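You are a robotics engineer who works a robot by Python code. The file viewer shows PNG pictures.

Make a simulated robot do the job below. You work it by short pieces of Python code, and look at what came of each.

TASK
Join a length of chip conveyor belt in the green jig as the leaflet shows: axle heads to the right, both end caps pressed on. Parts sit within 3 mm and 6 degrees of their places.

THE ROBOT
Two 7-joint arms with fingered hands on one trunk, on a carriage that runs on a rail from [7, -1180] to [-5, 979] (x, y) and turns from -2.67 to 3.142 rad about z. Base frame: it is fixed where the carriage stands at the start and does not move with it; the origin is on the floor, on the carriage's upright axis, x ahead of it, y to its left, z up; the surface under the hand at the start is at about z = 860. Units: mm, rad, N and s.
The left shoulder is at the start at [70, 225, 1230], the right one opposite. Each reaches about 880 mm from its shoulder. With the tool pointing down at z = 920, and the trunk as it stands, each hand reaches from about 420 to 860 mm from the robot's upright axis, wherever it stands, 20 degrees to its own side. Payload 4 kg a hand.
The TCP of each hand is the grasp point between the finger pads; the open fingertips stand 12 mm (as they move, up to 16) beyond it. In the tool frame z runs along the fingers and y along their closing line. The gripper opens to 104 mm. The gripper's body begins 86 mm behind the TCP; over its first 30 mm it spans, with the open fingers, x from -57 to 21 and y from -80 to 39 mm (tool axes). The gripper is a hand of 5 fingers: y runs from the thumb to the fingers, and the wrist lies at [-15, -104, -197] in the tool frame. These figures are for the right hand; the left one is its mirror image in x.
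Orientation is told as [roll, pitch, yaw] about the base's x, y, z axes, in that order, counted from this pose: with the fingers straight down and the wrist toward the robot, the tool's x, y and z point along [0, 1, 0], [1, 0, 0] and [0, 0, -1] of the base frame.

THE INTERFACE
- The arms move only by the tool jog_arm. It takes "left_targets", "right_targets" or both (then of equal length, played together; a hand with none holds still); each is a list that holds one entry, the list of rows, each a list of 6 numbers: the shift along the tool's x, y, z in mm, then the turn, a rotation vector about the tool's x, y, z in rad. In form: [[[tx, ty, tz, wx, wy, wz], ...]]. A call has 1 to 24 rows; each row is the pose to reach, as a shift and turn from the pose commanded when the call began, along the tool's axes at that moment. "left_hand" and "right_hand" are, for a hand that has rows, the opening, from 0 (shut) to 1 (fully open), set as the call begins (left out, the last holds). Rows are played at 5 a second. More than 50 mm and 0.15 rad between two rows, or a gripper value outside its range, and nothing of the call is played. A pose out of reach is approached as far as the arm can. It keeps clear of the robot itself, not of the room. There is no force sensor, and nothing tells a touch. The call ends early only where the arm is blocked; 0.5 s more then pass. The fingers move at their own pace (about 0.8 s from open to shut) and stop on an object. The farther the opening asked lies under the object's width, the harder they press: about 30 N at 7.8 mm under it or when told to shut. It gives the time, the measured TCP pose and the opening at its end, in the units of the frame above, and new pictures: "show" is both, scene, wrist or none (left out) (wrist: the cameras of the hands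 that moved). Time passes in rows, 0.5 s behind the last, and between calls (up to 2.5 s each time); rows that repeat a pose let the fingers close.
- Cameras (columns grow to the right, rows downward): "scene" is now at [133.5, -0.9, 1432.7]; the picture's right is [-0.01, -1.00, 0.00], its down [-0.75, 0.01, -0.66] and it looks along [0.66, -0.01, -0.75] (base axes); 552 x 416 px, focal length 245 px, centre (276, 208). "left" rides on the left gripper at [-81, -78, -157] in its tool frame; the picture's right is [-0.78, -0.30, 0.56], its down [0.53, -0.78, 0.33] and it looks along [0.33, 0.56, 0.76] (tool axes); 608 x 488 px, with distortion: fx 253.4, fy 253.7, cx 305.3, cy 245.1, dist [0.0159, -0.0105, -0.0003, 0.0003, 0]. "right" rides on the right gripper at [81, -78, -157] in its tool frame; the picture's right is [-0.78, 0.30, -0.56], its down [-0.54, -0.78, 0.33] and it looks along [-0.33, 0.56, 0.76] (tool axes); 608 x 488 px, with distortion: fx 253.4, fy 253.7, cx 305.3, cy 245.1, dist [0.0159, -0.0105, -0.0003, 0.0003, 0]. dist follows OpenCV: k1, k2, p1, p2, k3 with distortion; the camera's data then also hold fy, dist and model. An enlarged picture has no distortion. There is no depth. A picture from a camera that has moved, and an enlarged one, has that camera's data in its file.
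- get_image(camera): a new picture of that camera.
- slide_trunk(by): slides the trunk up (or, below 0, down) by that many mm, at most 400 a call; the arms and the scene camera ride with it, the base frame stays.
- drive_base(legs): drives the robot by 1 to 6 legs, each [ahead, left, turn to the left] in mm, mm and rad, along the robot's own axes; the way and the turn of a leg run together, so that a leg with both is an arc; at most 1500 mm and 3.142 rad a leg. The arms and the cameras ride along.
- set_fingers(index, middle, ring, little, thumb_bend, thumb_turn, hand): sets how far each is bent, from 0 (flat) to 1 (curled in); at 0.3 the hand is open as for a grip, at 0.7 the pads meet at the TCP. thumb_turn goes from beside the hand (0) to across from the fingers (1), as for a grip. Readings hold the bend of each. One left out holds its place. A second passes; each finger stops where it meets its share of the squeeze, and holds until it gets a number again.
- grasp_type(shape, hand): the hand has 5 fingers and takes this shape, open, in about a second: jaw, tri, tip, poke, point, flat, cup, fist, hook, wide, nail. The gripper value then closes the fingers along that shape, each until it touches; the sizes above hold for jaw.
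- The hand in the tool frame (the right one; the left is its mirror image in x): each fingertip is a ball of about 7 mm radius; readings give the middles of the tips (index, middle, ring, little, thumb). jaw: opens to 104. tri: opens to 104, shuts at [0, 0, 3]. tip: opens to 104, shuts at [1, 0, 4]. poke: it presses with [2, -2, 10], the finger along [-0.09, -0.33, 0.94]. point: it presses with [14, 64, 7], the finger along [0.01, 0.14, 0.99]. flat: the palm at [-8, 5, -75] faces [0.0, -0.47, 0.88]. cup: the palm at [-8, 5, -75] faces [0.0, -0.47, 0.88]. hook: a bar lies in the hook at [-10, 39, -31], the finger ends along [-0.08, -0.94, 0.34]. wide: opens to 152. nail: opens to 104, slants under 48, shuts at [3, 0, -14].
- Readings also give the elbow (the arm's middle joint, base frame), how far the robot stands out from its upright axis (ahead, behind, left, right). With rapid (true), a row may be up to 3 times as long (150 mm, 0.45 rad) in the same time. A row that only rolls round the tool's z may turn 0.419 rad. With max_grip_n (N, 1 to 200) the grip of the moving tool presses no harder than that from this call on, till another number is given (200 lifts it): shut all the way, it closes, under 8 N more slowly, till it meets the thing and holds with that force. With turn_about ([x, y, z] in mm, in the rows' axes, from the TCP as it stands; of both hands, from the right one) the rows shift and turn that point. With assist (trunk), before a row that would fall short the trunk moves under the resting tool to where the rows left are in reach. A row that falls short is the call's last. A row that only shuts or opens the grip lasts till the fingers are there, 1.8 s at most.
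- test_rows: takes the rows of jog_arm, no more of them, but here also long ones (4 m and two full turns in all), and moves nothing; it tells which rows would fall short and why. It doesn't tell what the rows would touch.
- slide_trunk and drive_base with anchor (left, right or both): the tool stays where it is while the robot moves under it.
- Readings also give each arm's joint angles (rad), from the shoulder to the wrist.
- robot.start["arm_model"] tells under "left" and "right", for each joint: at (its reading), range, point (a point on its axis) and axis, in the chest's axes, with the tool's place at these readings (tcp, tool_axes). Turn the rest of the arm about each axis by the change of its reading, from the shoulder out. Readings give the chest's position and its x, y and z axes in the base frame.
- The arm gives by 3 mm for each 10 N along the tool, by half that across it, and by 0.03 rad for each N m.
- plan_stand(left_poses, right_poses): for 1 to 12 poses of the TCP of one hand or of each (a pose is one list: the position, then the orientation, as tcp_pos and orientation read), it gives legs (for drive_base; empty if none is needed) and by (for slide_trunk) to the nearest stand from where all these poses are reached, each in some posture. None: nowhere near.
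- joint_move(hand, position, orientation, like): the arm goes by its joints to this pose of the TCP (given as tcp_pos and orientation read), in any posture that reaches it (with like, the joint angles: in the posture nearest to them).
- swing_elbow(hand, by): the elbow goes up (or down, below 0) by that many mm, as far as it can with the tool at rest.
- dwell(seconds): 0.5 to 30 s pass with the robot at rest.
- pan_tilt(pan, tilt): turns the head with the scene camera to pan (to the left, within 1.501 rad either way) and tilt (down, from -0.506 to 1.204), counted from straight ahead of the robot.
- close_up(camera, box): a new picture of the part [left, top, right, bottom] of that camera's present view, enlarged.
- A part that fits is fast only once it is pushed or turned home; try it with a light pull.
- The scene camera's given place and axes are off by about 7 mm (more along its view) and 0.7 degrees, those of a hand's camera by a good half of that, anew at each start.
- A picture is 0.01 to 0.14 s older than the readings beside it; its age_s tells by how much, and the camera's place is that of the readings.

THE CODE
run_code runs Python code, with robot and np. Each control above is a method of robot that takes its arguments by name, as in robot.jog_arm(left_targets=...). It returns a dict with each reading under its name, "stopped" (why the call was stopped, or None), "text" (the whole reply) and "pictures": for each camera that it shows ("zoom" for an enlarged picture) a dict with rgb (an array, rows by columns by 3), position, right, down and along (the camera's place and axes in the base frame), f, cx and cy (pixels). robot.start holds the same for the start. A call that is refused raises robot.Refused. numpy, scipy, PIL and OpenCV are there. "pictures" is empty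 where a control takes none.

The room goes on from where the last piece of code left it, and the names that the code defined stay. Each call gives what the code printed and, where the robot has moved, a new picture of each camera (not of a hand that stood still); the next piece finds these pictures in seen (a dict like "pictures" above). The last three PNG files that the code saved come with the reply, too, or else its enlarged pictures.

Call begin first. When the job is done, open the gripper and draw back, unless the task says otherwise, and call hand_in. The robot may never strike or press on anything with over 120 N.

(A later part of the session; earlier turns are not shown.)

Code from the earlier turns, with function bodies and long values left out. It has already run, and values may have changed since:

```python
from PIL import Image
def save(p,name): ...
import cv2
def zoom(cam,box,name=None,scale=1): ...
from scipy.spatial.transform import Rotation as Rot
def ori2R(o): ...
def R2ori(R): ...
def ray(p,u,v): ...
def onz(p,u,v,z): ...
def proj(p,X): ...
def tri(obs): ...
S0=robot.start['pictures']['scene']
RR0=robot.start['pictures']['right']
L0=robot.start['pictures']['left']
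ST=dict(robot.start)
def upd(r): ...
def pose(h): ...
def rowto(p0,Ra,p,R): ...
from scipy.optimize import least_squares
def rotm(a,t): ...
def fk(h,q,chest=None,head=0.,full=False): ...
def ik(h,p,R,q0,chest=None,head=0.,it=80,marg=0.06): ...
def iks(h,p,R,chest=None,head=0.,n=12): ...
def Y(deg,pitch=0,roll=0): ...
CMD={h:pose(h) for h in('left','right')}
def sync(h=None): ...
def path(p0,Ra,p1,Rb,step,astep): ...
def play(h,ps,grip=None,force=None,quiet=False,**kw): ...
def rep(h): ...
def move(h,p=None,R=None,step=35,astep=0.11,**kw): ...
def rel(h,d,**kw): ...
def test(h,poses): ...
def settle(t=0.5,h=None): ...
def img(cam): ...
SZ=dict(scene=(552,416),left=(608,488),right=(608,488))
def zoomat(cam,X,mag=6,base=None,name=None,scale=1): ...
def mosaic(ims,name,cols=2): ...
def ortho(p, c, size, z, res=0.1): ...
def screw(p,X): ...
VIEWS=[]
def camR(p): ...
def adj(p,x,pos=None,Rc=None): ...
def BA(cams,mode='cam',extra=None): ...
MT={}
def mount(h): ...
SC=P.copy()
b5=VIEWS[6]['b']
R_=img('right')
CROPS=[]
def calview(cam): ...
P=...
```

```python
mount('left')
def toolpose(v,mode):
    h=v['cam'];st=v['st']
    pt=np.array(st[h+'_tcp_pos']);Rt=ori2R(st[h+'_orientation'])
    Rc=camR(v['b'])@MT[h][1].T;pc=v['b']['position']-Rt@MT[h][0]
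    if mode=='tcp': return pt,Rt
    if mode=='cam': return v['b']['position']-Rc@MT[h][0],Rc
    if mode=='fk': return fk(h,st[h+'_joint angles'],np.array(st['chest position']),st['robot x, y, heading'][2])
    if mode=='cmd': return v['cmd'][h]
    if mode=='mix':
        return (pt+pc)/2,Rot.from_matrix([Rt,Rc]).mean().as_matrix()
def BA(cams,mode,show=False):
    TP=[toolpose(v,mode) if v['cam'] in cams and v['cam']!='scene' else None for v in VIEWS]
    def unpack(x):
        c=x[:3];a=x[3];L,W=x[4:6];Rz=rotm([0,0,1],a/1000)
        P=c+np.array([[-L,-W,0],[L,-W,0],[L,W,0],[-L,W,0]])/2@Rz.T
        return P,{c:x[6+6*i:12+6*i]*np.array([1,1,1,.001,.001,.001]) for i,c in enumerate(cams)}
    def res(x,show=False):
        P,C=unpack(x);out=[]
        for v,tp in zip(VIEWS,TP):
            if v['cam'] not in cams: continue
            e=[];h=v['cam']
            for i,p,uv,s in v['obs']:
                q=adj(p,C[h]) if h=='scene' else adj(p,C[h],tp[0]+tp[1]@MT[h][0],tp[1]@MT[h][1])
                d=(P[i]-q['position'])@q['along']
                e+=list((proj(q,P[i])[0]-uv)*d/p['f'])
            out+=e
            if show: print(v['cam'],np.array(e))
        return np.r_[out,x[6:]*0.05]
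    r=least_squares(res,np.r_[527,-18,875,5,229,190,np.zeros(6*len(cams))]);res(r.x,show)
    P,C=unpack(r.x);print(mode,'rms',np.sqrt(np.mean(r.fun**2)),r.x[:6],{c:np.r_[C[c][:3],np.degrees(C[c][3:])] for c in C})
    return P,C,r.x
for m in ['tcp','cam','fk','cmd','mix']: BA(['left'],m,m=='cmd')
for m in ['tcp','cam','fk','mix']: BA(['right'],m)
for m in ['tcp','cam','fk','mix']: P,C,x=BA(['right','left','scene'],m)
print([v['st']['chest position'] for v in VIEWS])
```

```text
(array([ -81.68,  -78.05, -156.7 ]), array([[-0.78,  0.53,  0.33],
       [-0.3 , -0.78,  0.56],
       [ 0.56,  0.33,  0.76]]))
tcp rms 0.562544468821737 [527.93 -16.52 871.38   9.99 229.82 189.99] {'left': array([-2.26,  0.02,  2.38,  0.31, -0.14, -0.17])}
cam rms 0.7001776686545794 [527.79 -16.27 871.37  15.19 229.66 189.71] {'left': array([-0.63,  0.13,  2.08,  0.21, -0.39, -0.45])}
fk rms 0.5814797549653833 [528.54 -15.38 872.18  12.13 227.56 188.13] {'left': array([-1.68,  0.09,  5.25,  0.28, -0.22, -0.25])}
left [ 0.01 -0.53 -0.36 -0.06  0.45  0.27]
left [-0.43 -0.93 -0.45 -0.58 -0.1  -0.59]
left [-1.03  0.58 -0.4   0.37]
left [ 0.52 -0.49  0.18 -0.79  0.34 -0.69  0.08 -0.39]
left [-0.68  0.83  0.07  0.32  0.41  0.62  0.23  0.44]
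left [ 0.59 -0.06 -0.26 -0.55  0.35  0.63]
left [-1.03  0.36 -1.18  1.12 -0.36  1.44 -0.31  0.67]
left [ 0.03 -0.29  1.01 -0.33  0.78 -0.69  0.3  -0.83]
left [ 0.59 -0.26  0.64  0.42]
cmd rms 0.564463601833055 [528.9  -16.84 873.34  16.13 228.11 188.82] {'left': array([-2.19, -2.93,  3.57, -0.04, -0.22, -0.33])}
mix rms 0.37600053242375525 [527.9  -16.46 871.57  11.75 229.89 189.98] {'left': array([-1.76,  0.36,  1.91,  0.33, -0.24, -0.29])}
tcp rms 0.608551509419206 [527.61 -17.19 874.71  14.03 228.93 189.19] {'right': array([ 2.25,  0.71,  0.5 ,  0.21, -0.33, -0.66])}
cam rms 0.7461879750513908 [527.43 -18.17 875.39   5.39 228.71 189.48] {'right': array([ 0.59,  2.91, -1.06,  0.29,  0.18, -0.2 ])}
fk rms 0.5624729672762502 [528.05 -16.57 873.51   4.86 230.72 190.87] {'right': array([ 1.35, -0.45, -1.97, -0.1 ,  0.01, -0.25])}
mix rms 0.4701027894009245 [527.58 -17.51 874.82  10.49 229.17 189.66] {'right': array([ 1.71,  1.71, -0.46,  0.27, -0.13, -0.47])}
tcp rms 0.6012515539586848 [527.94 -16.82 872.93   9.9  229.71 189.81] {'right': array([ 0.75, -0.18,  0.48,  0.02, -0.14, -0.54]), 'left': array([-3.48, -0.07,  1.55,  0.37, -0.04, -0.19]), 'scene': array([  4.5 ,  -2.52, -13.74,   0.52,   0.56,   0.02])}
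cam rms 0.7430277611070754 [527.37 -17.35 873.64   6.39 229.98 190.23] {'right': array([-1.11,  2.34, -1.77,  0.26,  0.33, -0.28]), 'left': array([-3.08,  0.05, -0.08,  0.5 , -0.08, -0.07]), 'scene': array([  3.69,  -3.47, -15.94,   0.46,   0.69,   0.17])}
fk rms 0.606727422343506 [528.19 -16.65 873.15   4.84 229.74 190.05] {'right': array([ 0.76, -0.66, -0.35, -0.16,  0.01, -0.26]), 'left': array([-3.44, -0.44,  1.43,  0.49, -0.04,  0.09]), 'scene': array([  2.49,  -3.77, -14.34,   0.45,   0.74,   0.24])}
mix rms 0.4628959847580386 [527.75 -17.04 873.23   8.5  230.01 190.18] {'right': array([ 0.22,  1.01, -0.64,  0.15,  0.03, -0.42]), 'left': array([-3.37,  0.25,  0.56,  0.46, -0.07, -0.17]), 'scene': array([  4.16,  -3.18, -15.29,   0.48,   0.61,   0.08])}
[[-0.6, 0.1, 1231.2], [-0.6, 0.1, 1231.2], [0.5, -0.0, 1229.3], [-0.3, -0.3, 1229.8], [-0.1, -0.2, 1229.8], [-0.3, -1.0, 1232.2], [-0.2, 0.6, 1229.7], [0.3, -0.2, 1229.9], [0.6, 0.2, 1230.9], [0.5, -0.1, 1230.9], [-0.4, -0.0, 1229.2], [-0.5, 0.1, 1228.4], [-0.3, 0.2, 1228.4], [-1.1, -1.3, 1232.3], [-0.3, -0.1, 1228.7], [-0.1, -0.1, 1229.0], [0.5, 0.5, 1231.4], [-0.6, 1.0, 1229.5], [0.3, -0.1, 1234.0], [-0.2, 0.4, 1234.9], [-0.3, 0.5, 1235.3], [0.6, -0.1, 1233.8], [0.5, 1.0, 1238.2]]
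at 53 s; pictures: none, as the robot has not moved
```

```python
_tp=toolpose
def fuse(h,st,b=None):
    pt=np.array(st[h+'_tcp_pos']);Rt=ori2R(st[h+'_orientation'])
    pf,Rf=fk(h,st[h+'_joint angles'],np.array(st['chest position']),st['robot x, y, heading'][2])
    Rs=[Rt,Rf];ps=[pt,pf]
    if b is not None:
        Rs.append(camR(b)@MT[h][1].T);ps.append(b['position']-Rt@MT[h][0])
    w=np.array([1,0.6,0.8][:len(ps)])
    return w@np.array(ps)/w.sum(),Rot.from_matrix(Rs).mean(w).as_matrix()
def toolpose(v,mode):
    return fuse(v['cam'],v['st'],v['b']) if mode=='all' else _tp(v,mode)
SC,CAL,xj=BA(['right','left','scene'],'all')
JC=np.array([xj[0],xj[1],0.]);JA=xj[3]/1000;JR=rotm([0,0,1],JA);ZS=xj[2]
def J(x,y,z): return JC+JR@np.array([x,y,z])
def toJ(P): return (np.array(P)-JC)@JR
SC=np.array([J(-115,-95,ZS),J(115,-95,ZS),J(115,95,ZS),J(-115,95,ZS)])
class View:
    # a camera standing still: calibrated pose, refined on the jig's screws where they are seen
    def __init__(s,cam,ref=True,verbose=True):
        s.cam=cam;s.raw=img(cam);s.st=dict(ST)
        if cam=='scene': q=adj(s.raw,CAL[cam])
        else:
            tp=fuse(cam,ST,s.raw);s.tp=tp;q=adj(s.raw,CAL[cam],tp[0]+tp[1]@MT[cam][0],tp[1]@MT[cam][1])
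        s.pos=q['position'];s.R=camR(q);s.obs=[];s.z=[]
        if ref: s.refine(verbose)
    def fix(s,p):
        q=dict(p);q['position']=s.pos;q['right'],q['down'],q['along']=s.R.T;return q
    @property
    def b(s): return s.fix(s.raw)
    def zoom(s,X,mag=6):
        p=zoomat(s.cam,X,mag,s.b);s.z.append(p);return s.fix(p)
    def refine(s,verbose=True):
        W,H=SZ[s.cam];obs=[]
        for i,X in enumerate(SC):
            u=proj(s.b,X)[0]
            if not(10<u[0]<W-10 and 10<u[1]<H-10) or (X-s.pos)@s.R[:,2]<30: continue
            p=s.zoom(X);uv,sc,o=screw(p,X)
            if sc>0.52 and np.linalg.norm(onz(p,*uv,X[2])-X)<(8 if s.cam=='scene' else 4): obs.append((X,p,uv,i))
        s.obs=obs
        if not obs:
            if verbose: print(s.cam,'no screws')
            return
        def res(x):
            e=[]
            for X,p,uv,i in obs:
                q=adj(p,x*np.array([1,1,1,.001,.001,.001]));e+=list((proj(q,X)[0]-uv)*((X-q['position'])@q['along'])/p['f']/0.15)
            return np.r_[e,x[:3]/(2 if s.cam=='scene' else 0.6),x[3:]/(3 if s.cam=='scene' else 1.8)]
        r=least_squares(res,np.zeros(6));q=adj(s.b,r.x*np.array([1,1,1,.001,.001,.001]));s.pos=q['position'];s.R=camR(q)
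        if verbose: print(s.cam,'screws',[o[3] for o in obs],'corr',r.x,'res',r.fun[:-6]*0.15)
def orthoJ(p,c,size,z,res=0.1,grid=10):
    if np.isscalar(size): size=(size,size)
    nx=int(size[0]/res);ny=int(size[1]/res)
    xs=c[0]+(nx/2-np.arange(nx))*res;ys=c[1]+(ny/2-np.arange(ny))*res
    X,Yy=np.meshgrid(xs,ys,indexing='ij');P=np.stack([X.ravel(),Yy.ravel(),np.full(X.size,z)],1)@JR.T+JC
    im=np.zeros((nx,ny,3),'uint8')
    for q in (p if isinstance(p,list) else [p]):
        uv=proj(q,P).astype('float32');H,W=q['rgb'].shape[:2]
        ok=((uv[:,0]>1)&(uv[:,0]<W-2)&(uv[:,1]>1)&(uv[:,1]<H-2)).reshape(nx,ny)
        t=cv2.remap(np.asarray(q['rgb']).astype('uint8'),uv[:,0].reshape(nx,ny),uv[:,1].reshape(nx,ny),cv2.INTER_CUBIC);im[ok]=t[ok]
    if grid:
        for g in np.arange(np.ceil(xs[-1]/grid)*grid,xs[0],grid):
            r_=int(round(nx/2-(g-c[0])/res));cv2.line(im,(0,r_),(12,r_),(255,255,0),1);cv2.putText(im,'%g'%g,(14,r_+4),0,0.4,(255,255,0),1)
            for g2 in np.arange(np.ceil(ys[-1]/grid)*grid,ys[0],grid):
                c_=int(round(ny/2-(g2-c[1])/res));cv2.drawMarker(im,(c_,r_),(255,255,0),0,4)
        for g in np.arange(np.ceil(ys[-1]/grid)*grid,ys[0],grid):
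            c_=int(round(ny/2-(g-c[1])/res));cv2.line(im,(c_,0),(c_,10),(255,255,0),1);cv2.putText(im,'%g'%g,(c_-10,22),0,0.4,(255,255,0),1)
    return im
def sv(im,name,scale=1):
    im=np.asarray(im['rgb'] if isinstance(im,dict) else im).astype('uint8')
    if scale!=1: im=cv2.resize(im,None,fx=scale,fy=scale,interpolation=cv2.INTER_CUBIC)
    Image.fromarray(im).save(name)
move('left',[560,-30,1030],Y(0,20,15));settle()
V1=View('left')
Z1=[V1.zoom(J(x,y,915),4) for x in(-70,-25,25,70) for y in (-50,0,50)]
sv(orthoJ([V1.b]+Z1,(0,0),(230,170),915,0.2),'a.png')
VS=View('scene')
```

```text
all rms 0.40974525530510536 [527.87 -16.92 873.18   7.7  229.92 190.12] {'right': array([ 0.39,  0.49, -0.47,  0.06,  0.01, -0.39]), 'left': array([-3.39,  0.05,  0.86,  0.46, -0.06, -0.1 ]), 'scene': array([  3.77,  -3.27, -14.92,   0.48,   0.64,   0.11])}
left t 55.9 p [ 558.9  -27.9 1028.1] ori [14.9  19.88  0.  ] err [-1.1  2.1 -1.9] [-0.1  -0.12  0.04] gap 103.9 elb [403.6, 226.2, 1296.7]
left screws [0, 1, 2, 3] corr [-0.14 -0.62  0.07 -0.15 -1.2   0.17] res [-0.1  -0.1   0.05 -0.06  0.03 -0.04  0.01  0.16]
scene screws [0, 1, 2, 3] corr [-0.39  1.    0.16  1.47  0.71 -0.06] res [-0.02 -0.06 -0.07  0.01  0.13 -0.08 -0.04  0.14]
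at 56 s; pictures: scene, left, a.png
```

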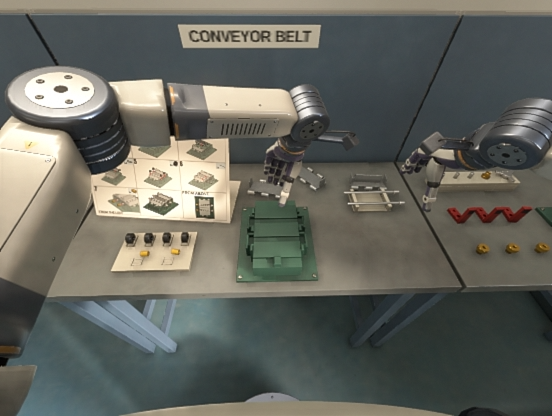

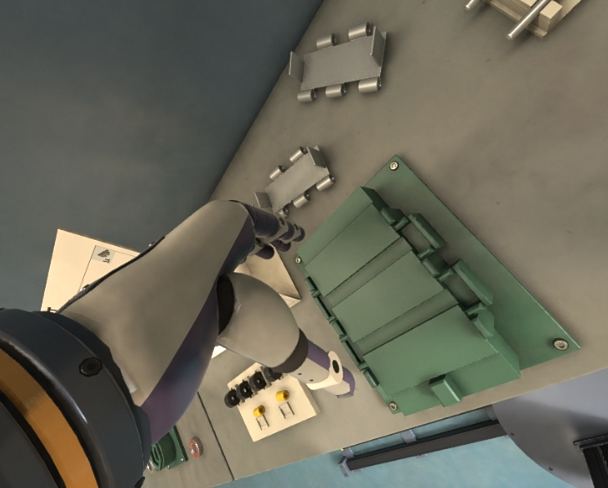

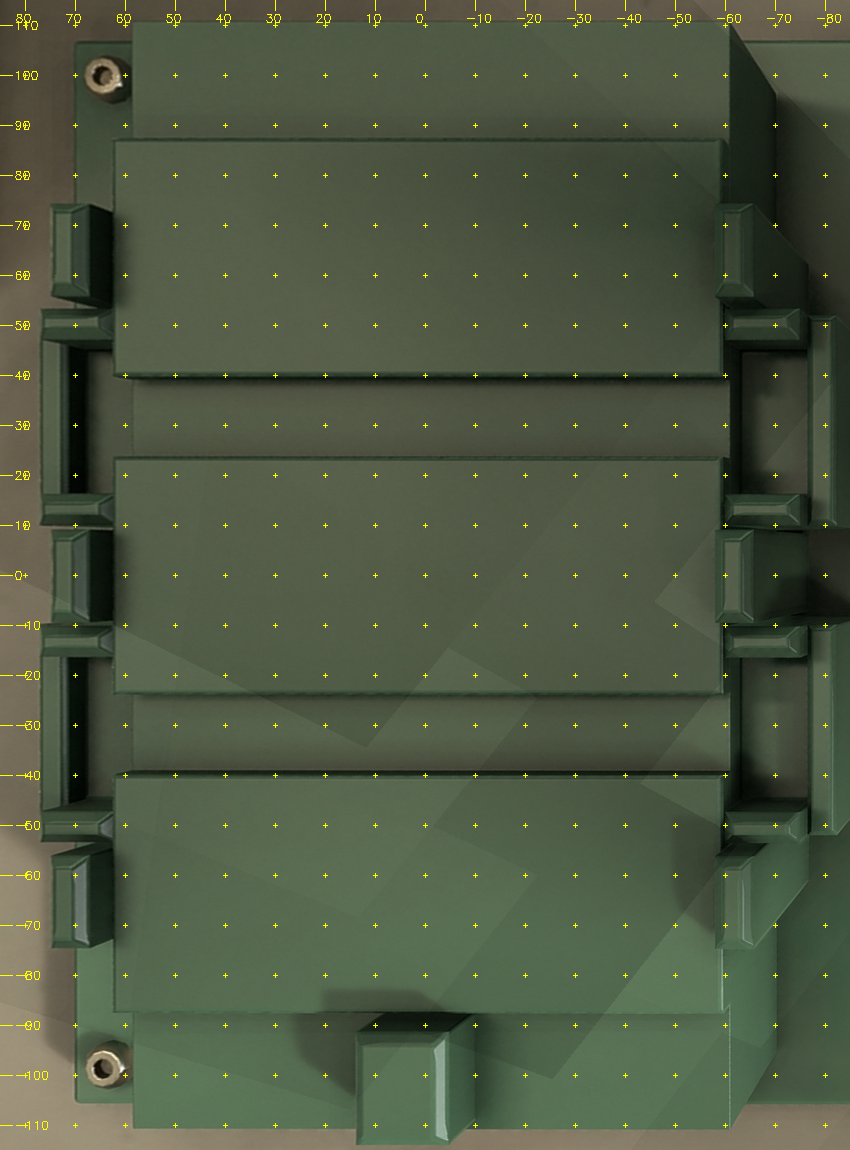

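```python
c1=toJ(V1.pos);print(c1)
def sym(yl,yr,z0=915,c=c1):
    m=(yl+yr)/2;k=(0-c[1])/(m-c[1]);z=c[2]+(z0-c[2])*k
    return z,(yl-yr)/2*k,(lambda x:c[0]+(x-c[0])*k)
def o2(col,row): return (575-row)*0.2,(425-col)*0.2
z,w,f=sym(o2(114,0)[1],o2(722,0)[1]);print('bed',z,w,[round(f(o2(0,r)[0]),2) for r in(139,375,457,693,774,1012)])
z,w,f=sym(o2(133,0)[1],o2(730,0)[1]);print('block',z,w,[round(f(o2(0,r)[0]),2) for r in(22,380,771,1129)])
z,w,f=sym(o2(64,0)[1],o2(731,0)[1]);print('guide top',z,w,[round(f(o2(0,r)[0]),2) for r in(210,290,537,615,860,940)])
z,w,f=sym(o2(55,0)[1],o2(820,0)[1]);print('outer wall top',z,w,[round(f(o2(0,r)[0]),2) for r in(318,523,627,833)])
z,w,f=sym(o2(73,0)[1],o2(762,0)[1]);print('pocket end wall top',z,w,[round(f(o2(0,r)[0]),2) for r in(322,510,640,828)])
z,w,f=sym(o2(367,0)[1],o2(436,0)[1]);print('key top',z,w,[round(f(o2(0,r)[0]),2) for r in(1047,1133)])
sv(V1.zoom(J(0,-68,915),4),'a.png',2)
sv(V1.zoom(J(0,68,915),4),'b.png',2)
```

```text
[   3.68 -128.21 1179.42]
bed 917.8560870132299 60.14327772437307 [np.float64(86.3), np.float64(39.61), np.float64(23.38), np.float64(-23.31), np.float64(-39.33), np.float64(-86.42)]
block 912.2914979040452 60.311519402347926 [np.float64(111.7), np.float64(39.36), np.float64(-39.64), np.float64(-111.97)]
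guide top 925.8762969984914 63.956445283401166 [np.float64(70.15), np.float64(54.81), np.float64(7.44), np.float64(-7.52), np.float64(-54.5), np.float64(-69.85)]
outer wall top 909.7416227616466 78.02131766554022 [np.float64(52.35), np.float64(10.53), np.float64(-10.68), np.float64(-52.7)]
pocket end wall top 918.057734109449 68.10324339280048 [np.float64(50.06), np.float64(12.89), np.float64(-12.81), np.float64(-49.97)]
key top 924.3502320969161 6.656006523039588 [np.float64(-90.93), np.float64(-107.52)]
at 56 s; pictures: a.png, b.png
```

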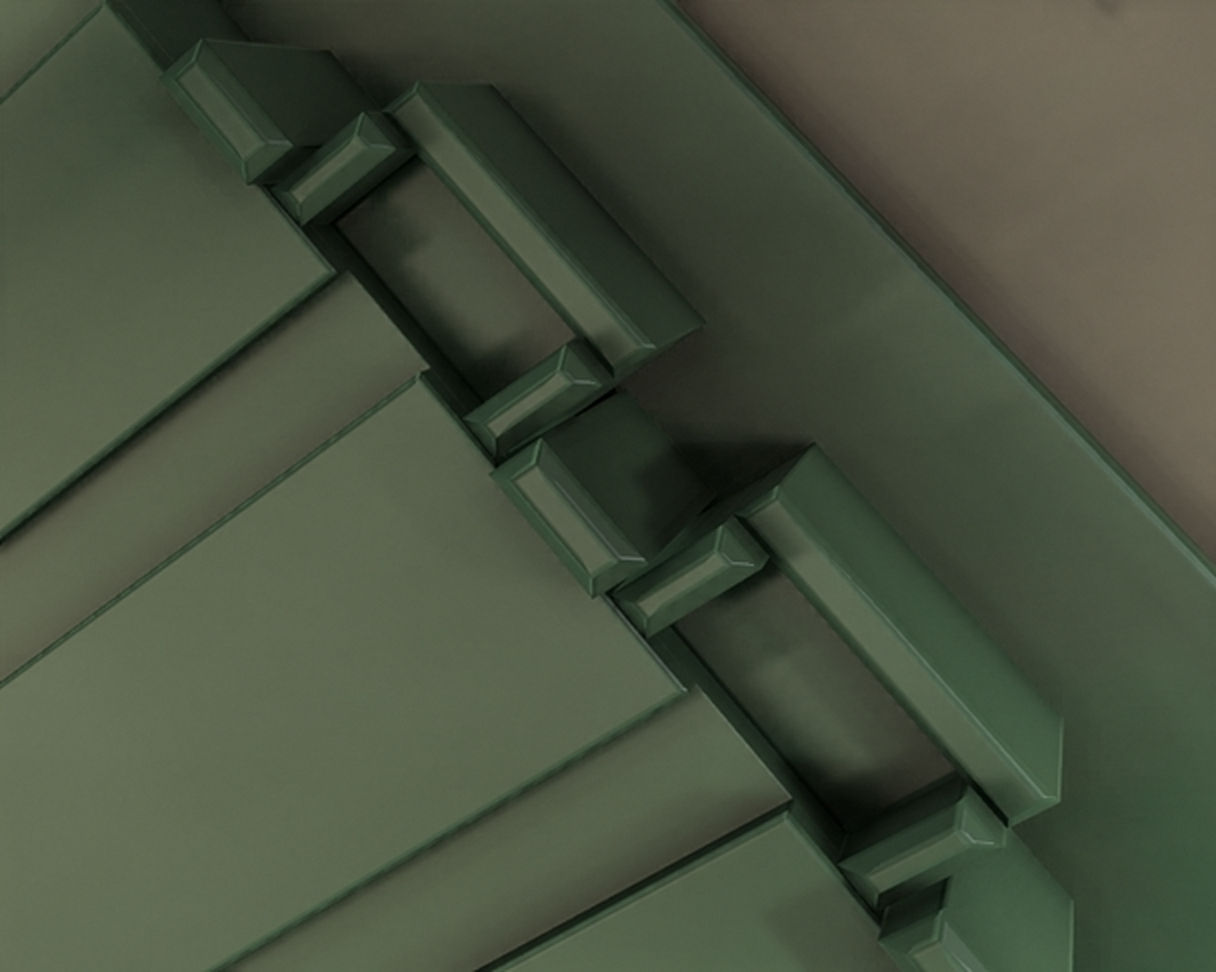

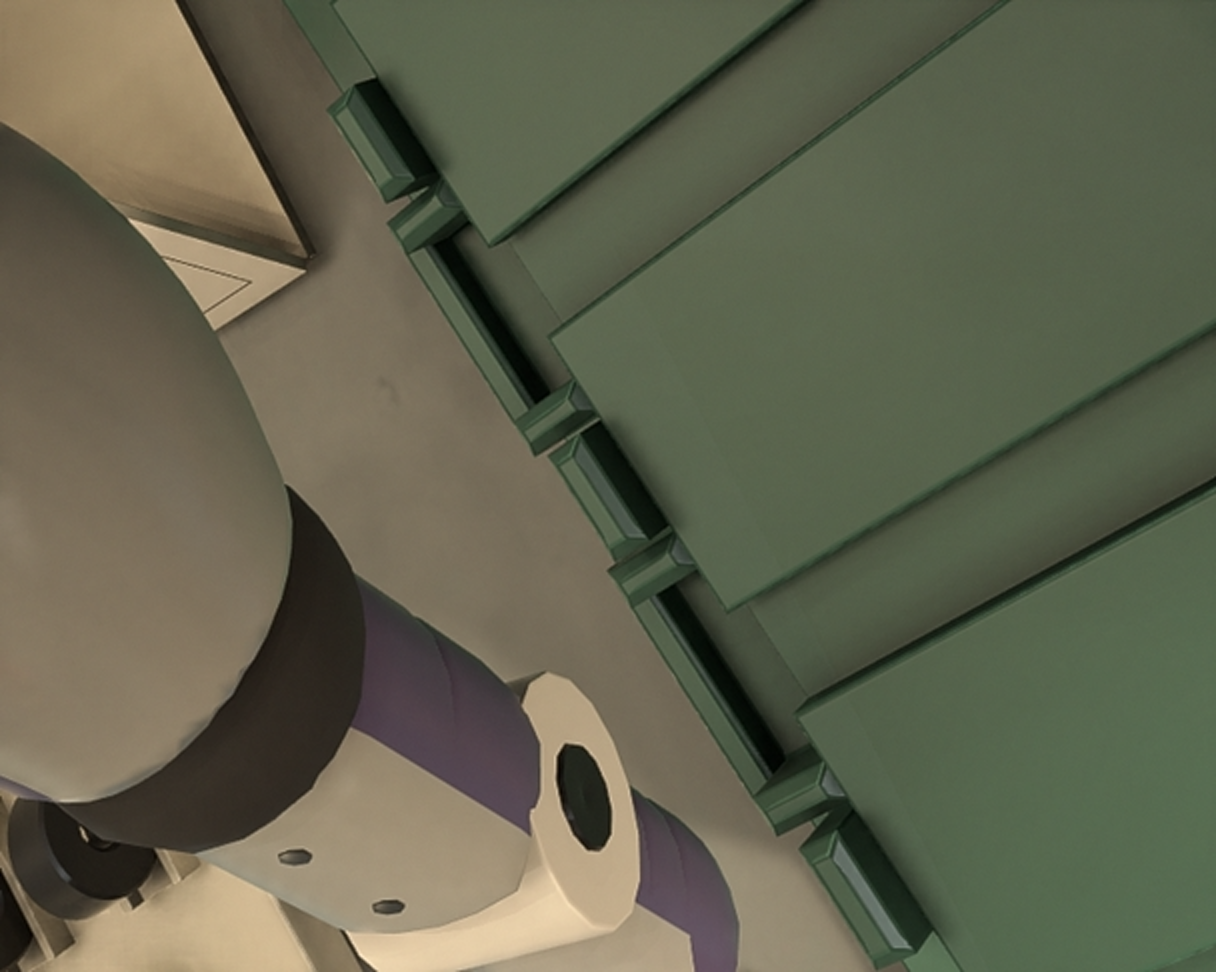

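```python
def orthoB(p,c,size,z,res=0.1,grid=10):
    global JR,JC
    a,b=JR,JC;JR,JC=np.eye(3),np.zeros(3)
    try: return orthoJ(p,c,size,z,res,grid)
    finally: JR,JC=a,b
pA=[730,10,868];pB=[785,-135,868]
zA=V1.zoom(pA,4);zB=V1.zoom(pB,4)
sA=VS.zoom(pA,6);sB=VS.zoom(pB,5)
mosaic([orthoB(zB,pB,(160,160),867.7,0.25),orthoB(sB,pB,(160,160),867.7,0.25)],'b.png')
mosaic([orthoB(zA,pA,(160,160),867.7,0.25),orthoB(sA,pA,(160,160),867.7,0.25)],'a.png')
sv(zB,'c.png',2)
```

```text
at 56 s; pictures: b.png, a.png, c.png
```

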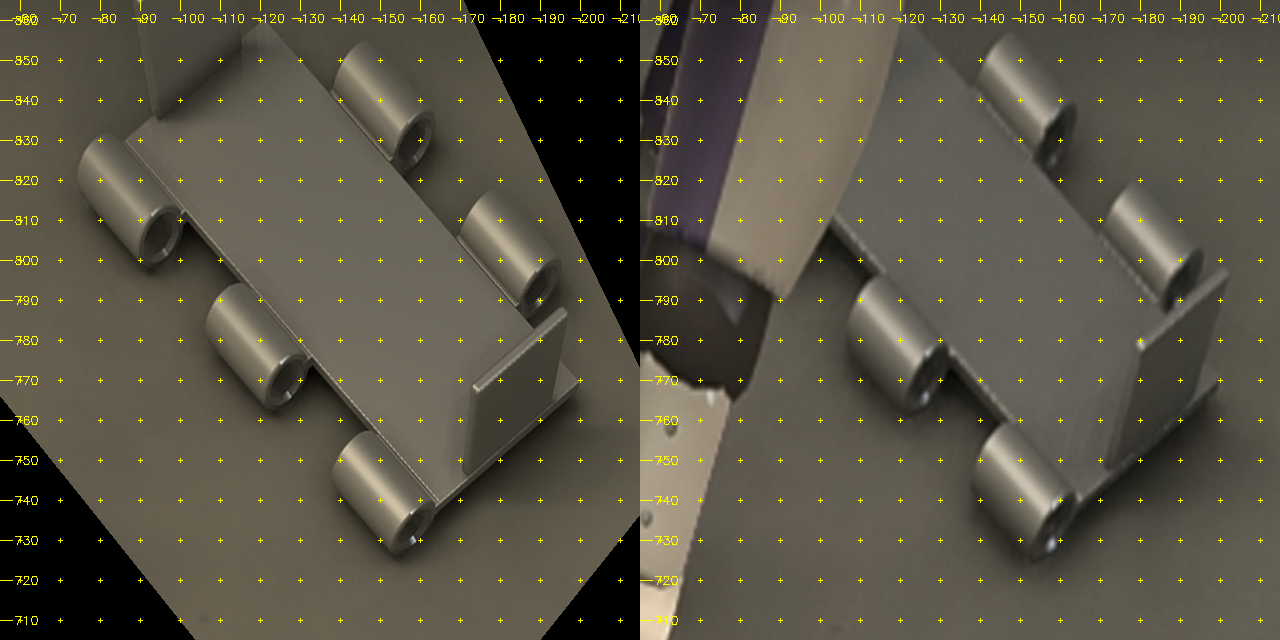

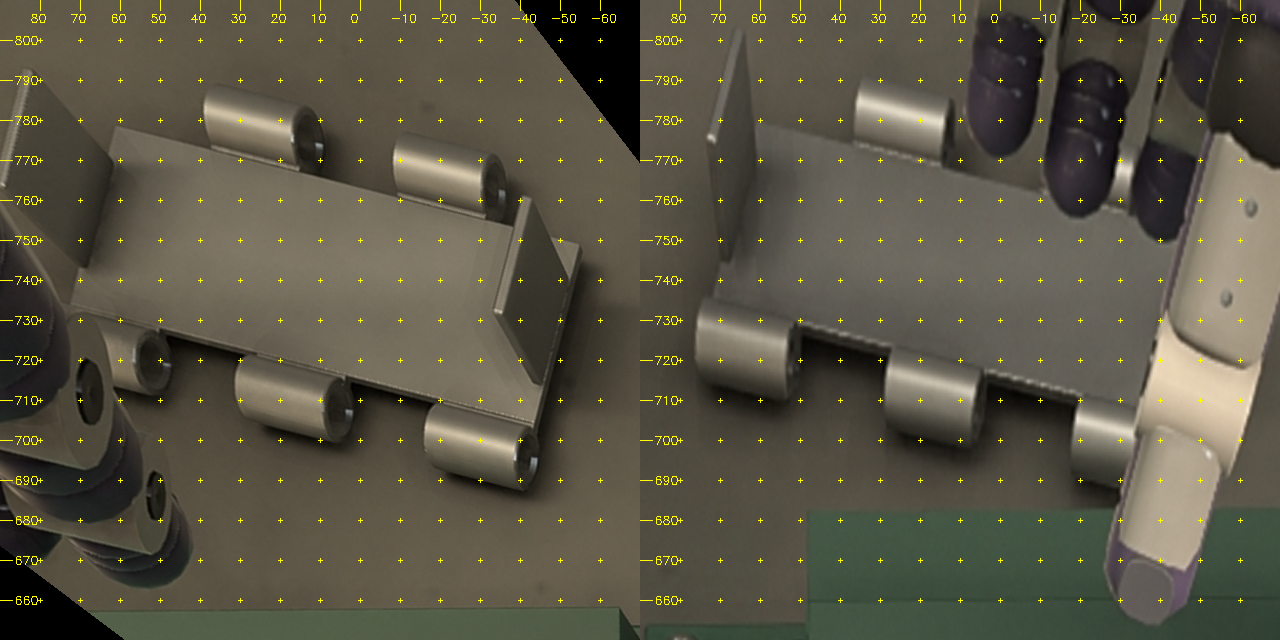

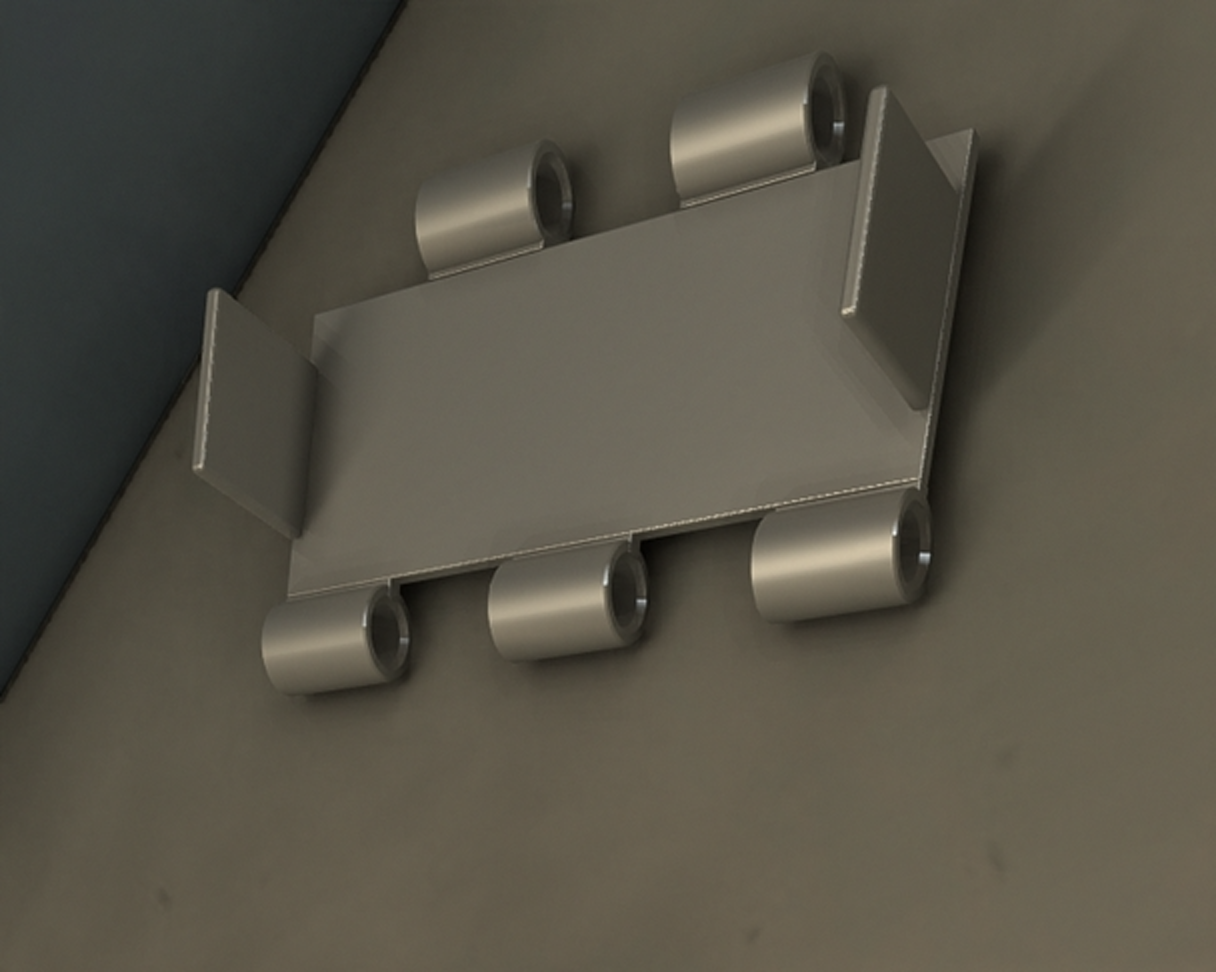

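```python
move('left',[470,150,1090],Y(-20),quiet=True)
def hold(h,g=None,n=3,**kw): return play(h,[CMD[h]]*n,grip=g,quiet=True,**kw)
def tips(h): print(ST[h+'_shape'],'gap',ST[h+'_finger_gap'],'bend',ST[h+'_bend'],ST[h+'_fingertips'])
for shp,gs in [('wide',[1,0.9,0.79,0.7]),('tri',[1,0.4,0.2,0.0]),('tip',[1,0.4,0.2,0.1,0.]),('nail',[0.45,0.3,0.1])]:
    upd(robot.grasp_type(shape=shp,hand='right'));tips('right')
    for g in gs: hold('right',g);print(g,end=' ');tips('right')
upd(robot.grasp_type(shape='wide',hand='right'))
```

```text
wide gap 150.1 bend [0.15, 0.17, 0.16, 0.03, 0.0, 1.0] [[6.2, 82.1, -12.7], [-11.1, 80.6, -12.5], [-28.0, 80.1, -13.7], [-44.8, 74.9, -34.0], [0.7, -82.8, -15.5]]
1 wide gap 152.1 bend [0.14, 0.16, 0.13, 0.0, 0.0, 1.0] [[5.9, 81.6, -14.1], [-11.2, 82.9, -12.1], [-27.6, 84.2, -16.9], [-44.7, 76.2, -37.0], [-0.1, -83.8, -15.9]]
0.9 wide gap 135.9 bend [0.21, 0.22, 0.18, 0.08, 0.0, 1.0] [[6.2, 74.0, -6.5], [-11.0, 74.1, -6.0], [-29.3, 76.2, -9.6], [-44.5, 72.1, -31.2], [0.0, -73.4, -5.8]]
0.79 wide gap 121.7 bend [0.27, 0.26, 0.25, 0.21, 0.0, 0.98] [[5.8, 65.8, -1.8], [-11.2, 66.9, -0.7], [-27.5, 67.5, -4.2], [-44.2, 63.9, -24.4], [0.4, -67.7, -2.6]]
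0.7 wide gap 105.9 bend [0.29, 0.3, 0.29, 0.29, 0.34, 0.97] [[5.6, 59.4, 2.1], [-9.9, 60.7, 2.7], [-27.3, 60.4, -0.1], [-43.2, 57.8, -19.9], [0.0, -59.8, 1.1]]
tri gap 96.2 bend [0.32, 0.3, 0.93, 0.92, 0.35, 0.98] [[8.4, 54.0, 3.6], [-9.4, 58.7, 3.3], [-24.4, -6.7, -52.5], [-36.3, -7.5, -55.2], [0.3, -59.2, 1.2]]
1 tri gap 96.2 bend [0.32, 0.3, 0.95, 0.96, 0.35, 0.97] [[9.6, 54.5, 3.8], [-9.4, 58.7, 3.3], [-25.4, -7.1, -55.4], [-36.3, -7.7, -62.9], [0.3, -59.2, 1.2]]
0.4 tri gap 39.1 bend [0.54, 0.54, 0.95, 0.96, 0.56, 1.0] [[7.8, 27.5, 5.1], [-9.1, 28.0, 4.1], [-25.4, -7.1, -55.4], [-36.9, -8.3, -61.8], [-0.1, -27.9, 4.4]]
0.2 tri gap 21.0 bend [0.63, 0.62, 0.95, 0.96, 0.62, 1.0] [[8.5, 17.0, 3.6], [-9.3, 18.8, 4.5], [-25.6, -6.9, -56.2], [-36.4, -7.8, -62.3], [0.0, -18.2, 3.2]]
0.0 tri gap 0.0 bend [0.72, 0.75, 0.98, 0.99, 0.77, 1.0] [[9.1, 0.0, 1.2], [-9.8, -7.1, -1.7], [-24.9, -7.6, -60.0], [-36.5, -6.6, -66.0], [0.7, 12.5, -4.9]]
tip gap 95.1 bend [0.33, 0.92, 0.96, 0.97, 0.31, 0.99] [[1.5, 54.4, 4.1], [-9.4, -5.7, -45.6], [-25.2, -6.8, -56.6], [-36.1, -8.4, -63.1], [-1.1, -51.9, 4.3]]
1 tip gap 94.2 bend [0.32, 0.93, 0.95, 0.96, 0.34, 0.98] [[0.5, 54.4, 4.0], [-9.5, -3.9, -47.5], [-24.6, -7.0, -55.2], [-37.2, -7.8, -61.1], [0.4, -60.7, 0.9]]
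0.4 tip gap 40.4 bend [0.54, 0.93, 0.95, 0.96, 0.55, 1.0] [[-0.5, 27.6, 4.5], [-9.5, -3.9, -47.5], [-24.6, -7.0, -55.2], [-36.1, -8.5, -61.2], [-0.4, -28.6, 2.4]]
0.2 tip gap 16.7 bend [0.62, 0.93, 0.95, 0.96, 0.63, 1.0] [[-0.7, 15.2, 4.9], [-9.5, -3.9, -47.5], [-24.5, -7.3, -55.4], [-36.8, -7.4, -61.8], [-0.3, -18.3, 2.5]]
0.1 tip gap 9.8 bend [0.66, 0.93, 0.95, 0.96, 0.66, 1.0] [[0.8, 11.7, 3.8], [-9.5, -3.9, -47.5], [-24.8, -6.9, -54.4], [-36.8, -7.4, -61.8], [-0.3, -13.2, 3.2]]
0.0 tip gap 0.0 bend [0.75, 0.96, 0.98, 0.99, 0.77, 1.0] [[5.6, -13.0, -3.0], [-8.9, -2.6, -51.9], [-25.3, -6.7, -60.1], [-35.7, -8.2, -65.4], [-5.6, 6.7, -3.2]]
nail gap 95.7 bend [0.32, 0.93, 0.97, 0.97, 0.32, 0.98] [[0.2, 55.8, 2.4], [-9.0, -4.0, -48.5], [-24.6, -7.5, -59.7], [-36.0, -7.8, -62.3], [0.1, -52.5, 4.4]]
0.45 nail gap 47.6 bend [0.61, 0.93, 0.95, 0.96, 0.39, 1.0] [[1.0, 30.5, -13.7], [-9.4, -3.7, -46.8], [-24.8, -7.0, -55.0], [-36.4, -8.2, -61.4], [1.3, -31.3, -13.8]]
0.3 nail gap 31.6 bend [0.7, 0.93, 0.95, 0.96, 0.5, 1.0] [[1.9, 23.1, -13.5], [-9.4, -3.7, -46.8], [-24.8, -7.0, -55.0], [-36.4, -8.5, -61.8], [1.5, -23.6, -15.0]]
0.1 nail gap 9.5 bend [0.74, 0.93, 0.95, 0.96, 0.5, 1.0] [[2.7, 12.0, -13.6], [-9.4, -3.7, -46.8], [-24.8, -7.0, -55.0], [-37.7, -7.9, -62.0], [2.9, -12.7, -14.8]]
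at 88 s; pictures: scene, right, left
```

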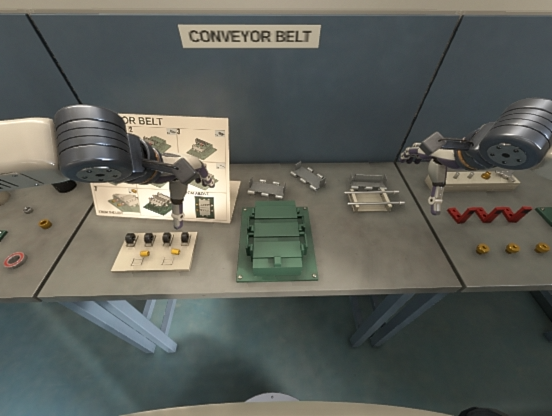

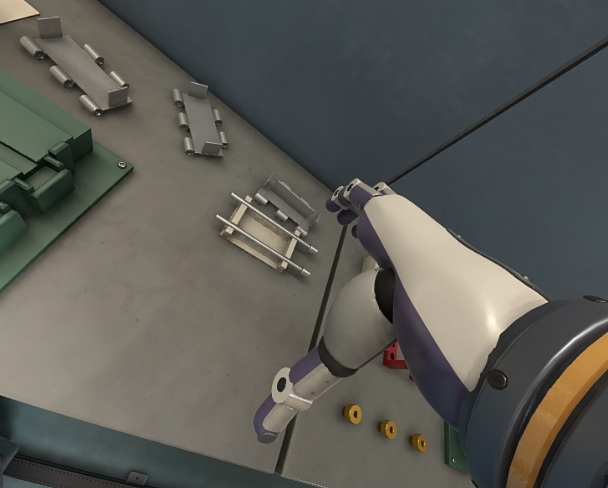

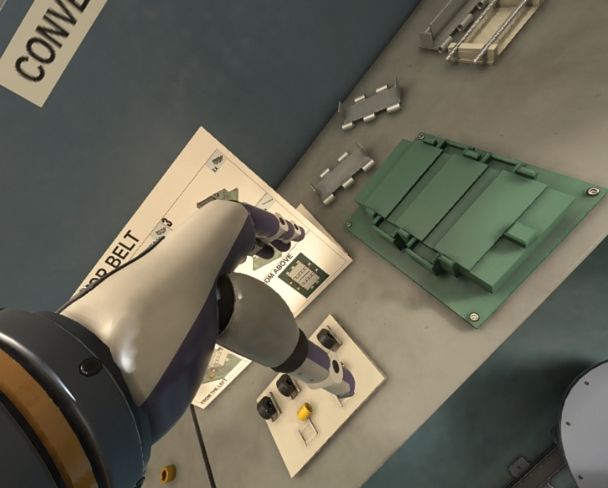

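```python
def T(p,R=None):
    M=np.eye(4);M[:3,3]=p
    if R is not None: M[:3,:3]=R
    return M
def Rz(d): return rotm([0,0,1],np.radians(d))
def ap(M,X): return np.asarray(X,float)@M[:3,:3].T+M[:3,3]
def box(x0,x1,y0,y1,z0,z1): return ('box',np.array([x0,y0,z0],float),np.array([x1,y1,z1],float))
def cyl(x,z,r,y0,y1): return ('cyl',x,z,r,y0,y1)
def plate_model(cleat=False,wl=15,wh=29,wy=59.7,kr=7,kl=11.3,kp=24.3):
    m=[box(-23.5,23.5,-60,60,-1,1),box(-wl,wl,wy-2,wy,1,wh),box(-wl,wl,-wy,-wy+2,1,wh)]
    for k in(-2,0,2): m.append(cyl(31.5,0,kr,k*kp-kl,k*kp+kl))
    for k in(-1,1): m.append(cyl(-31.5,0,kr,k*kp-kl,k*kp+kl))
    if cleat: m.append(box(-1.5,1.5,-46,46,1,29))
    return m
def hidden(m,o,P,eps=0.35):
    D=P-o;L=np.linalg.norm(D,axis=1);D=D/L[:,None];hid=np.zeros(len(P),bool)
    for s in m:
        with np.errstate(all='ignore'):
            if s[0]=='box':
                a=(s[1]+0.1-o)/D;b=(s[2]-0.1-o)/D;t0=np.minimum(a,b).max(1);t1=np.maximum(a,b).min(1)
            else:
                _,x,z,r,y0,y1=s;ox=o[0]-x;oz=o[2]-z;A=D[:,0]**2+D[:,2]**2;B=ox*D[:,0]+oz*D[:,2];Cc=ox*ox+oz*oz-(r-0.15)**2
                d=np.sqrt(B*B-A*Cc);a=(y0+0.1-o[1])/D[:,1];b=(y1-0.1-o[1])/D[:,1]
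                t0=np.maximum((-B-d)/A,np.minimum(a,b));t1=np.minimum((-B+d)/A,np.maximum(a,b))
        hid|=(t0<t1)&(t0<L-eps)&(t0>0)
    return hid
def edges(m,o,ds=1.5,sil=False):
    # sample points and tangents (model frame) seen from o; sil: only outline edges
    P=[];Tn=[]
    def seg(a,b):
        a=np.array(a,float);b=np.array(b,float);L=np.linalg.norm(b-a)
        if L<3.5 and sil: return
        n=max(2,int(L/ds))
        for t in (np.arange(n)+0.5)/n: P.append(a+(b-a)*t);Tn.append((b-a)/L)
    for s in m:
        if s[0]=='box':
            c=[s[1],s[2]]
            for ax in range(3):
                u,v=[k for k in range(3) if k!=ax]
                for i in(0,1):
                    for j in(0,1):
                        fu=(o[u]-c[i][u])*(2*i-1)>0;fv=(o[v]-c[j][v])*(2*j-1)>0
                        if not(fu or fv) or (sil and fu and fv): continue
                        a=np.zeros(3);a[u]=c[i][u];a[v]=c[j][v];b=a.copy();a[ax]=s[1][ax];b[ax]=s[2][ax];seg(a,b)
        else:
            _,x,z,r,y0,y1=s;d=np.hypot(o[0]-x,o[2]-z);a0=np.arctan2(o[2]-z,o[0]-x)
            da=np.arccos(min(1,r/d))
            for a in(a0-da,a0+da): seg([x+r*np.cos(a),y0+.7,z+r*np.sin(a)],[x+r*np.cos(a),y1-.7,z+r*np.sin(a)])
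            for y,sg in((y0,-1),(y1,1)):
                fy=(o[1]-y)*sg>0
                for a in np.arange(0,2*np.pi,ds/r):
                    fs=np.cos(a-a0)>np.cos(da)
                    if not(fy or fs) or (sil and fy and fs): continue
                    P.append([x+(r-.2)*np.cos(a),y-.2*sg,z+(r-.2)*np.sin(a)]);Tn.append([-np.sin(a),0,np.cos(a)])
    P=np.array(P);Tn=np.array(Tn);k=~hidden(m,o,P);return P[k],Tn[k]
def overlay(p,items,scale=2,ds=1.0):
    im=cv2.resize(np.asarray(p['rgb']).astype('uint8'),None,fx=scale,fy=scale,interpolation=cv2.INTER_CUBIC)
    for k,(m,M) in enumerate(items):
        o=ap(np.linalg.inv(M),p['position']);P,_=edges(m,o,ds)
        for u,v in (proj(p,ap(M,P))+0.5)*scale-0.5:
            if 0<=u<im.shape[1] and 0<=v<im.shape[0]: cv2.circle(im,(int(round(u)),int(round(v))),1 if scale>1 else 0,[(255,0,0),(0,255,255),(255,255,0),(255,0,255)][k%4],-1)
    return im
from scipy.ndimage import map_coordinates,gaussian_filter
def fit(m,M,ps,dof=range(6),rng_=(3,2,1.2,0.7,0.5),prior=None,mask=None,verbose=True):
    dof=list(dof);G=[gaussian_filter(np.log(np.asarray(p['rgb'],float)+25),(0.8,0.8,0)) for p in ps];M=M.copy();M0=M.copy()
    for rg in rng_:
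        data=[]
        for p,g in zip(ps,G):
            o=ap(np.linalg.inv(M),p['position']);P,Tn=edges(m,o,1.2,True);W=ap(M,P)
            uv=proj(p,W);t=proj(p,ap(M,P+Tn*0.1))-uv;t/=np.linalg.norm(t,axis=1)[:,None]+1e-9;n=np.stack([-t[:,1],t[:,0]],1)
            mm=((W-p['position'])@p['along'])/p['f'];H,Wd=g.shape[:2]
            ok=(uv[:,0]>8)&(uv[:,0]<Wd-8)&(uv[:,1]>8)&(uv[:,1]<H-8)
            if mask is not None: ok&=mask(p,P,W)
            P,uv,n,t,mm=P[ok],uv[ok],n[ok],t[ok],mm[ok]
            if len(P)==0: continue
            s=np.linspace(-rg,rg,61);gr=0
            def samp(q): return np.stack([map_coordinates(g[...,c],[q[...,1],q[...,0]],order=1,mode='nearest') for c in range(3)],-1)
            for k in(-2,0,2):
                q=uv[:,None,:]+n[:,None,:]*(s[None,:]/mm[:,None])[...,None]+k*t[:,None,:]
                gr=gr+samp(q+n[:,None,:]*0.7)-samp(q-n[:,None,:]*0.7)
            gr=np.linalg.norm(gr,axis=-1)/3;sc=np.sqrt(gr)*np.exp(-0.5*(s/rg)**2);j=sc.argmax(1);w=np.clip(gr[np.arange(len(j)),j]/0.08,0,1)*((j>0)&(j<60))
            data.append((p,P,uv+n*(s[j]/mm)[:,None],n,mm,w))
        def upM(x):
            d=np.zeros(6);d[dof]=x;return T(M[:3,3]+d[:3],Rot.from_rotvec(d[3:]/50).as_matrix()@M[:3,:3])
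        def res(x):
            Mx=upM(x);e=[w*mm*((proj(p,ap(Mx,P))-q)*n).sum(1) for p,P,q,n,mm,w in data]
            return np.concatenate(e+[x*0.05])
        r=least_squares(res,np.zeros(len(dof)),loss='cauchy',f_scale=max(0.15,rg/4));M=upM(r.x)
    if verbose: print('fit',M[:3,3],np.degrees(Rot.from_matrix(M[:3,:3]).as_euler('xyz')),'med',round(np.median(np.abs(r.fun)),3),'n',len(r.fun))
    return M
PM=plate_model()
MA=fit(PM,T([741.2,8.8,867],Rz(180-14.3)),[zA,sA]);MB=fit(PM,T([800,-142.8,867],Rz(180-49.7)),[zB,sB])
sv(overlay(zB,[(PM,MB)]),'a.png');sv(overlay(zA,[(PM,MA)]),'b.png')
print('wall',onz(zB,0,702/2,860),onz(zB,405/2,0,860))
```

```text
fit [741.67   8.69 866.92] [  0.25   0.3  165.41] med 0.085 n 1344
fit [ 797.41 -142.85  869.44] [  0.34  -0.71 131.06] med 0.059 n 1354
wall [887.12 -27.88 860.  ] [ 888.72 -164.3   860.  ]
at 88 s; pictures: a.png, b.png
```

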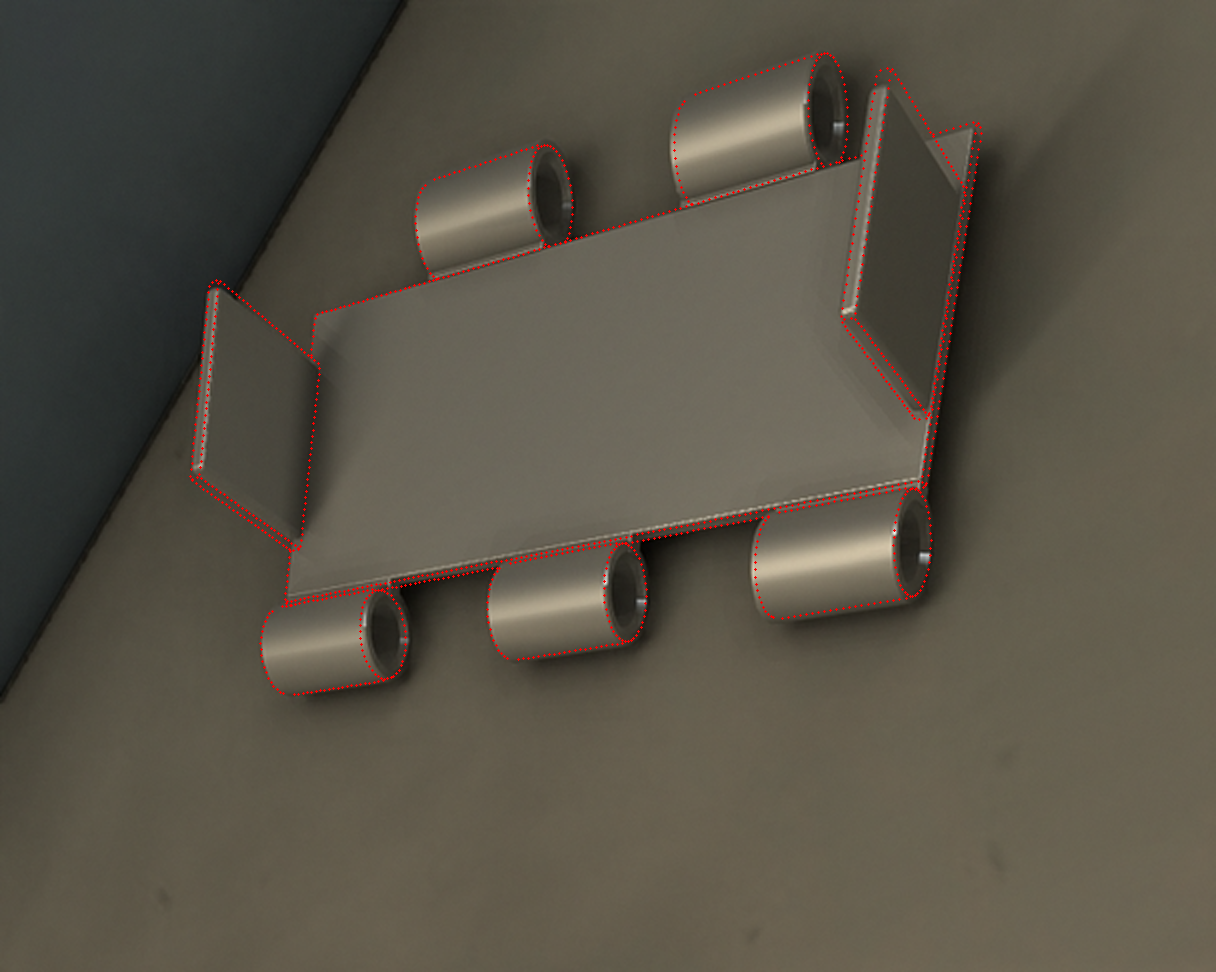

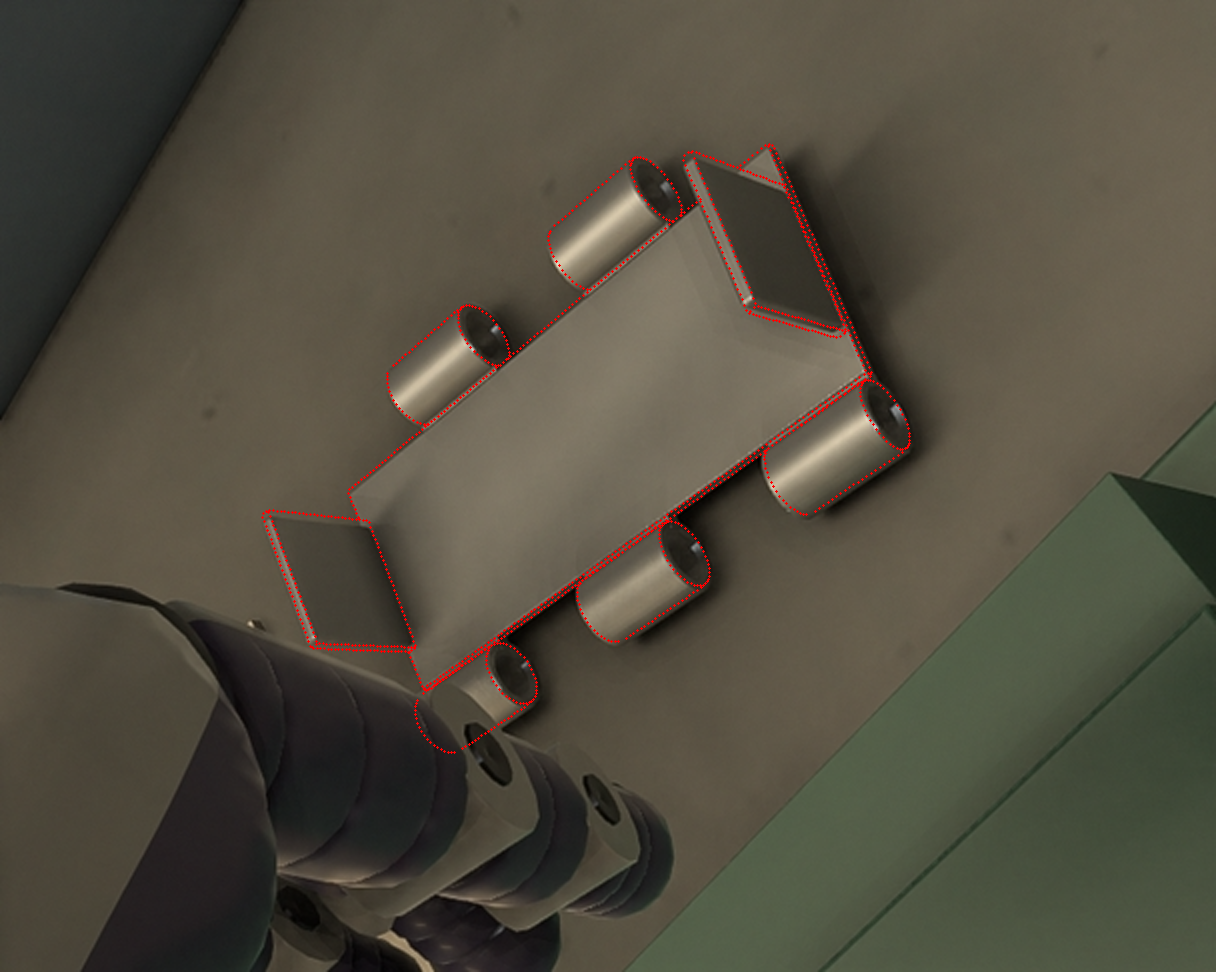

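```python
hold('right',0.78);tips('right')
move('right',[540,-230,1040],Y(0),quiet=True);move('left',[450,80,1080],Y(-45,0,-20),quiet=True);settle()
VL=View('left',False);p,R=pose('right')
z=VL.zoom(p+R@[0,0,-45],3)
im=cv2.resize(np.asarray(z['rgb']).astype('uint8'),None,fx=2,fy=2,interpolation=cv2.INTER_CUBIC)
for t in ST['right_fingertips']:
    u,v=proj(z,p+R@t)[0]*2;cv2.circle(im,(int(u),int(v)),3,(255,0,0),-1)
for y in(-60,60):
    a,b=proj(z,[p+R@[0,y,-60],p+R@[0,y,20]])*2;cv2.line(im,tuple(a.astype(int)),tuple(b.astype(int)),(0,255,0),1)
sv(im,'a.png')
```

```text
wide gap 119.5 bend [0.27, 0.26, 0.25, 0.22, 0.06, 0.97] [[5.7, 65.4, -2.0], [-10.3, 65.5, -0.4], [-27.3, 66.6, -3.6], [-42.8, 63.2, -22.7], [0.3, -66.5, -3.4]]
at 93 s; pictures: scene, right, left, a.png
```

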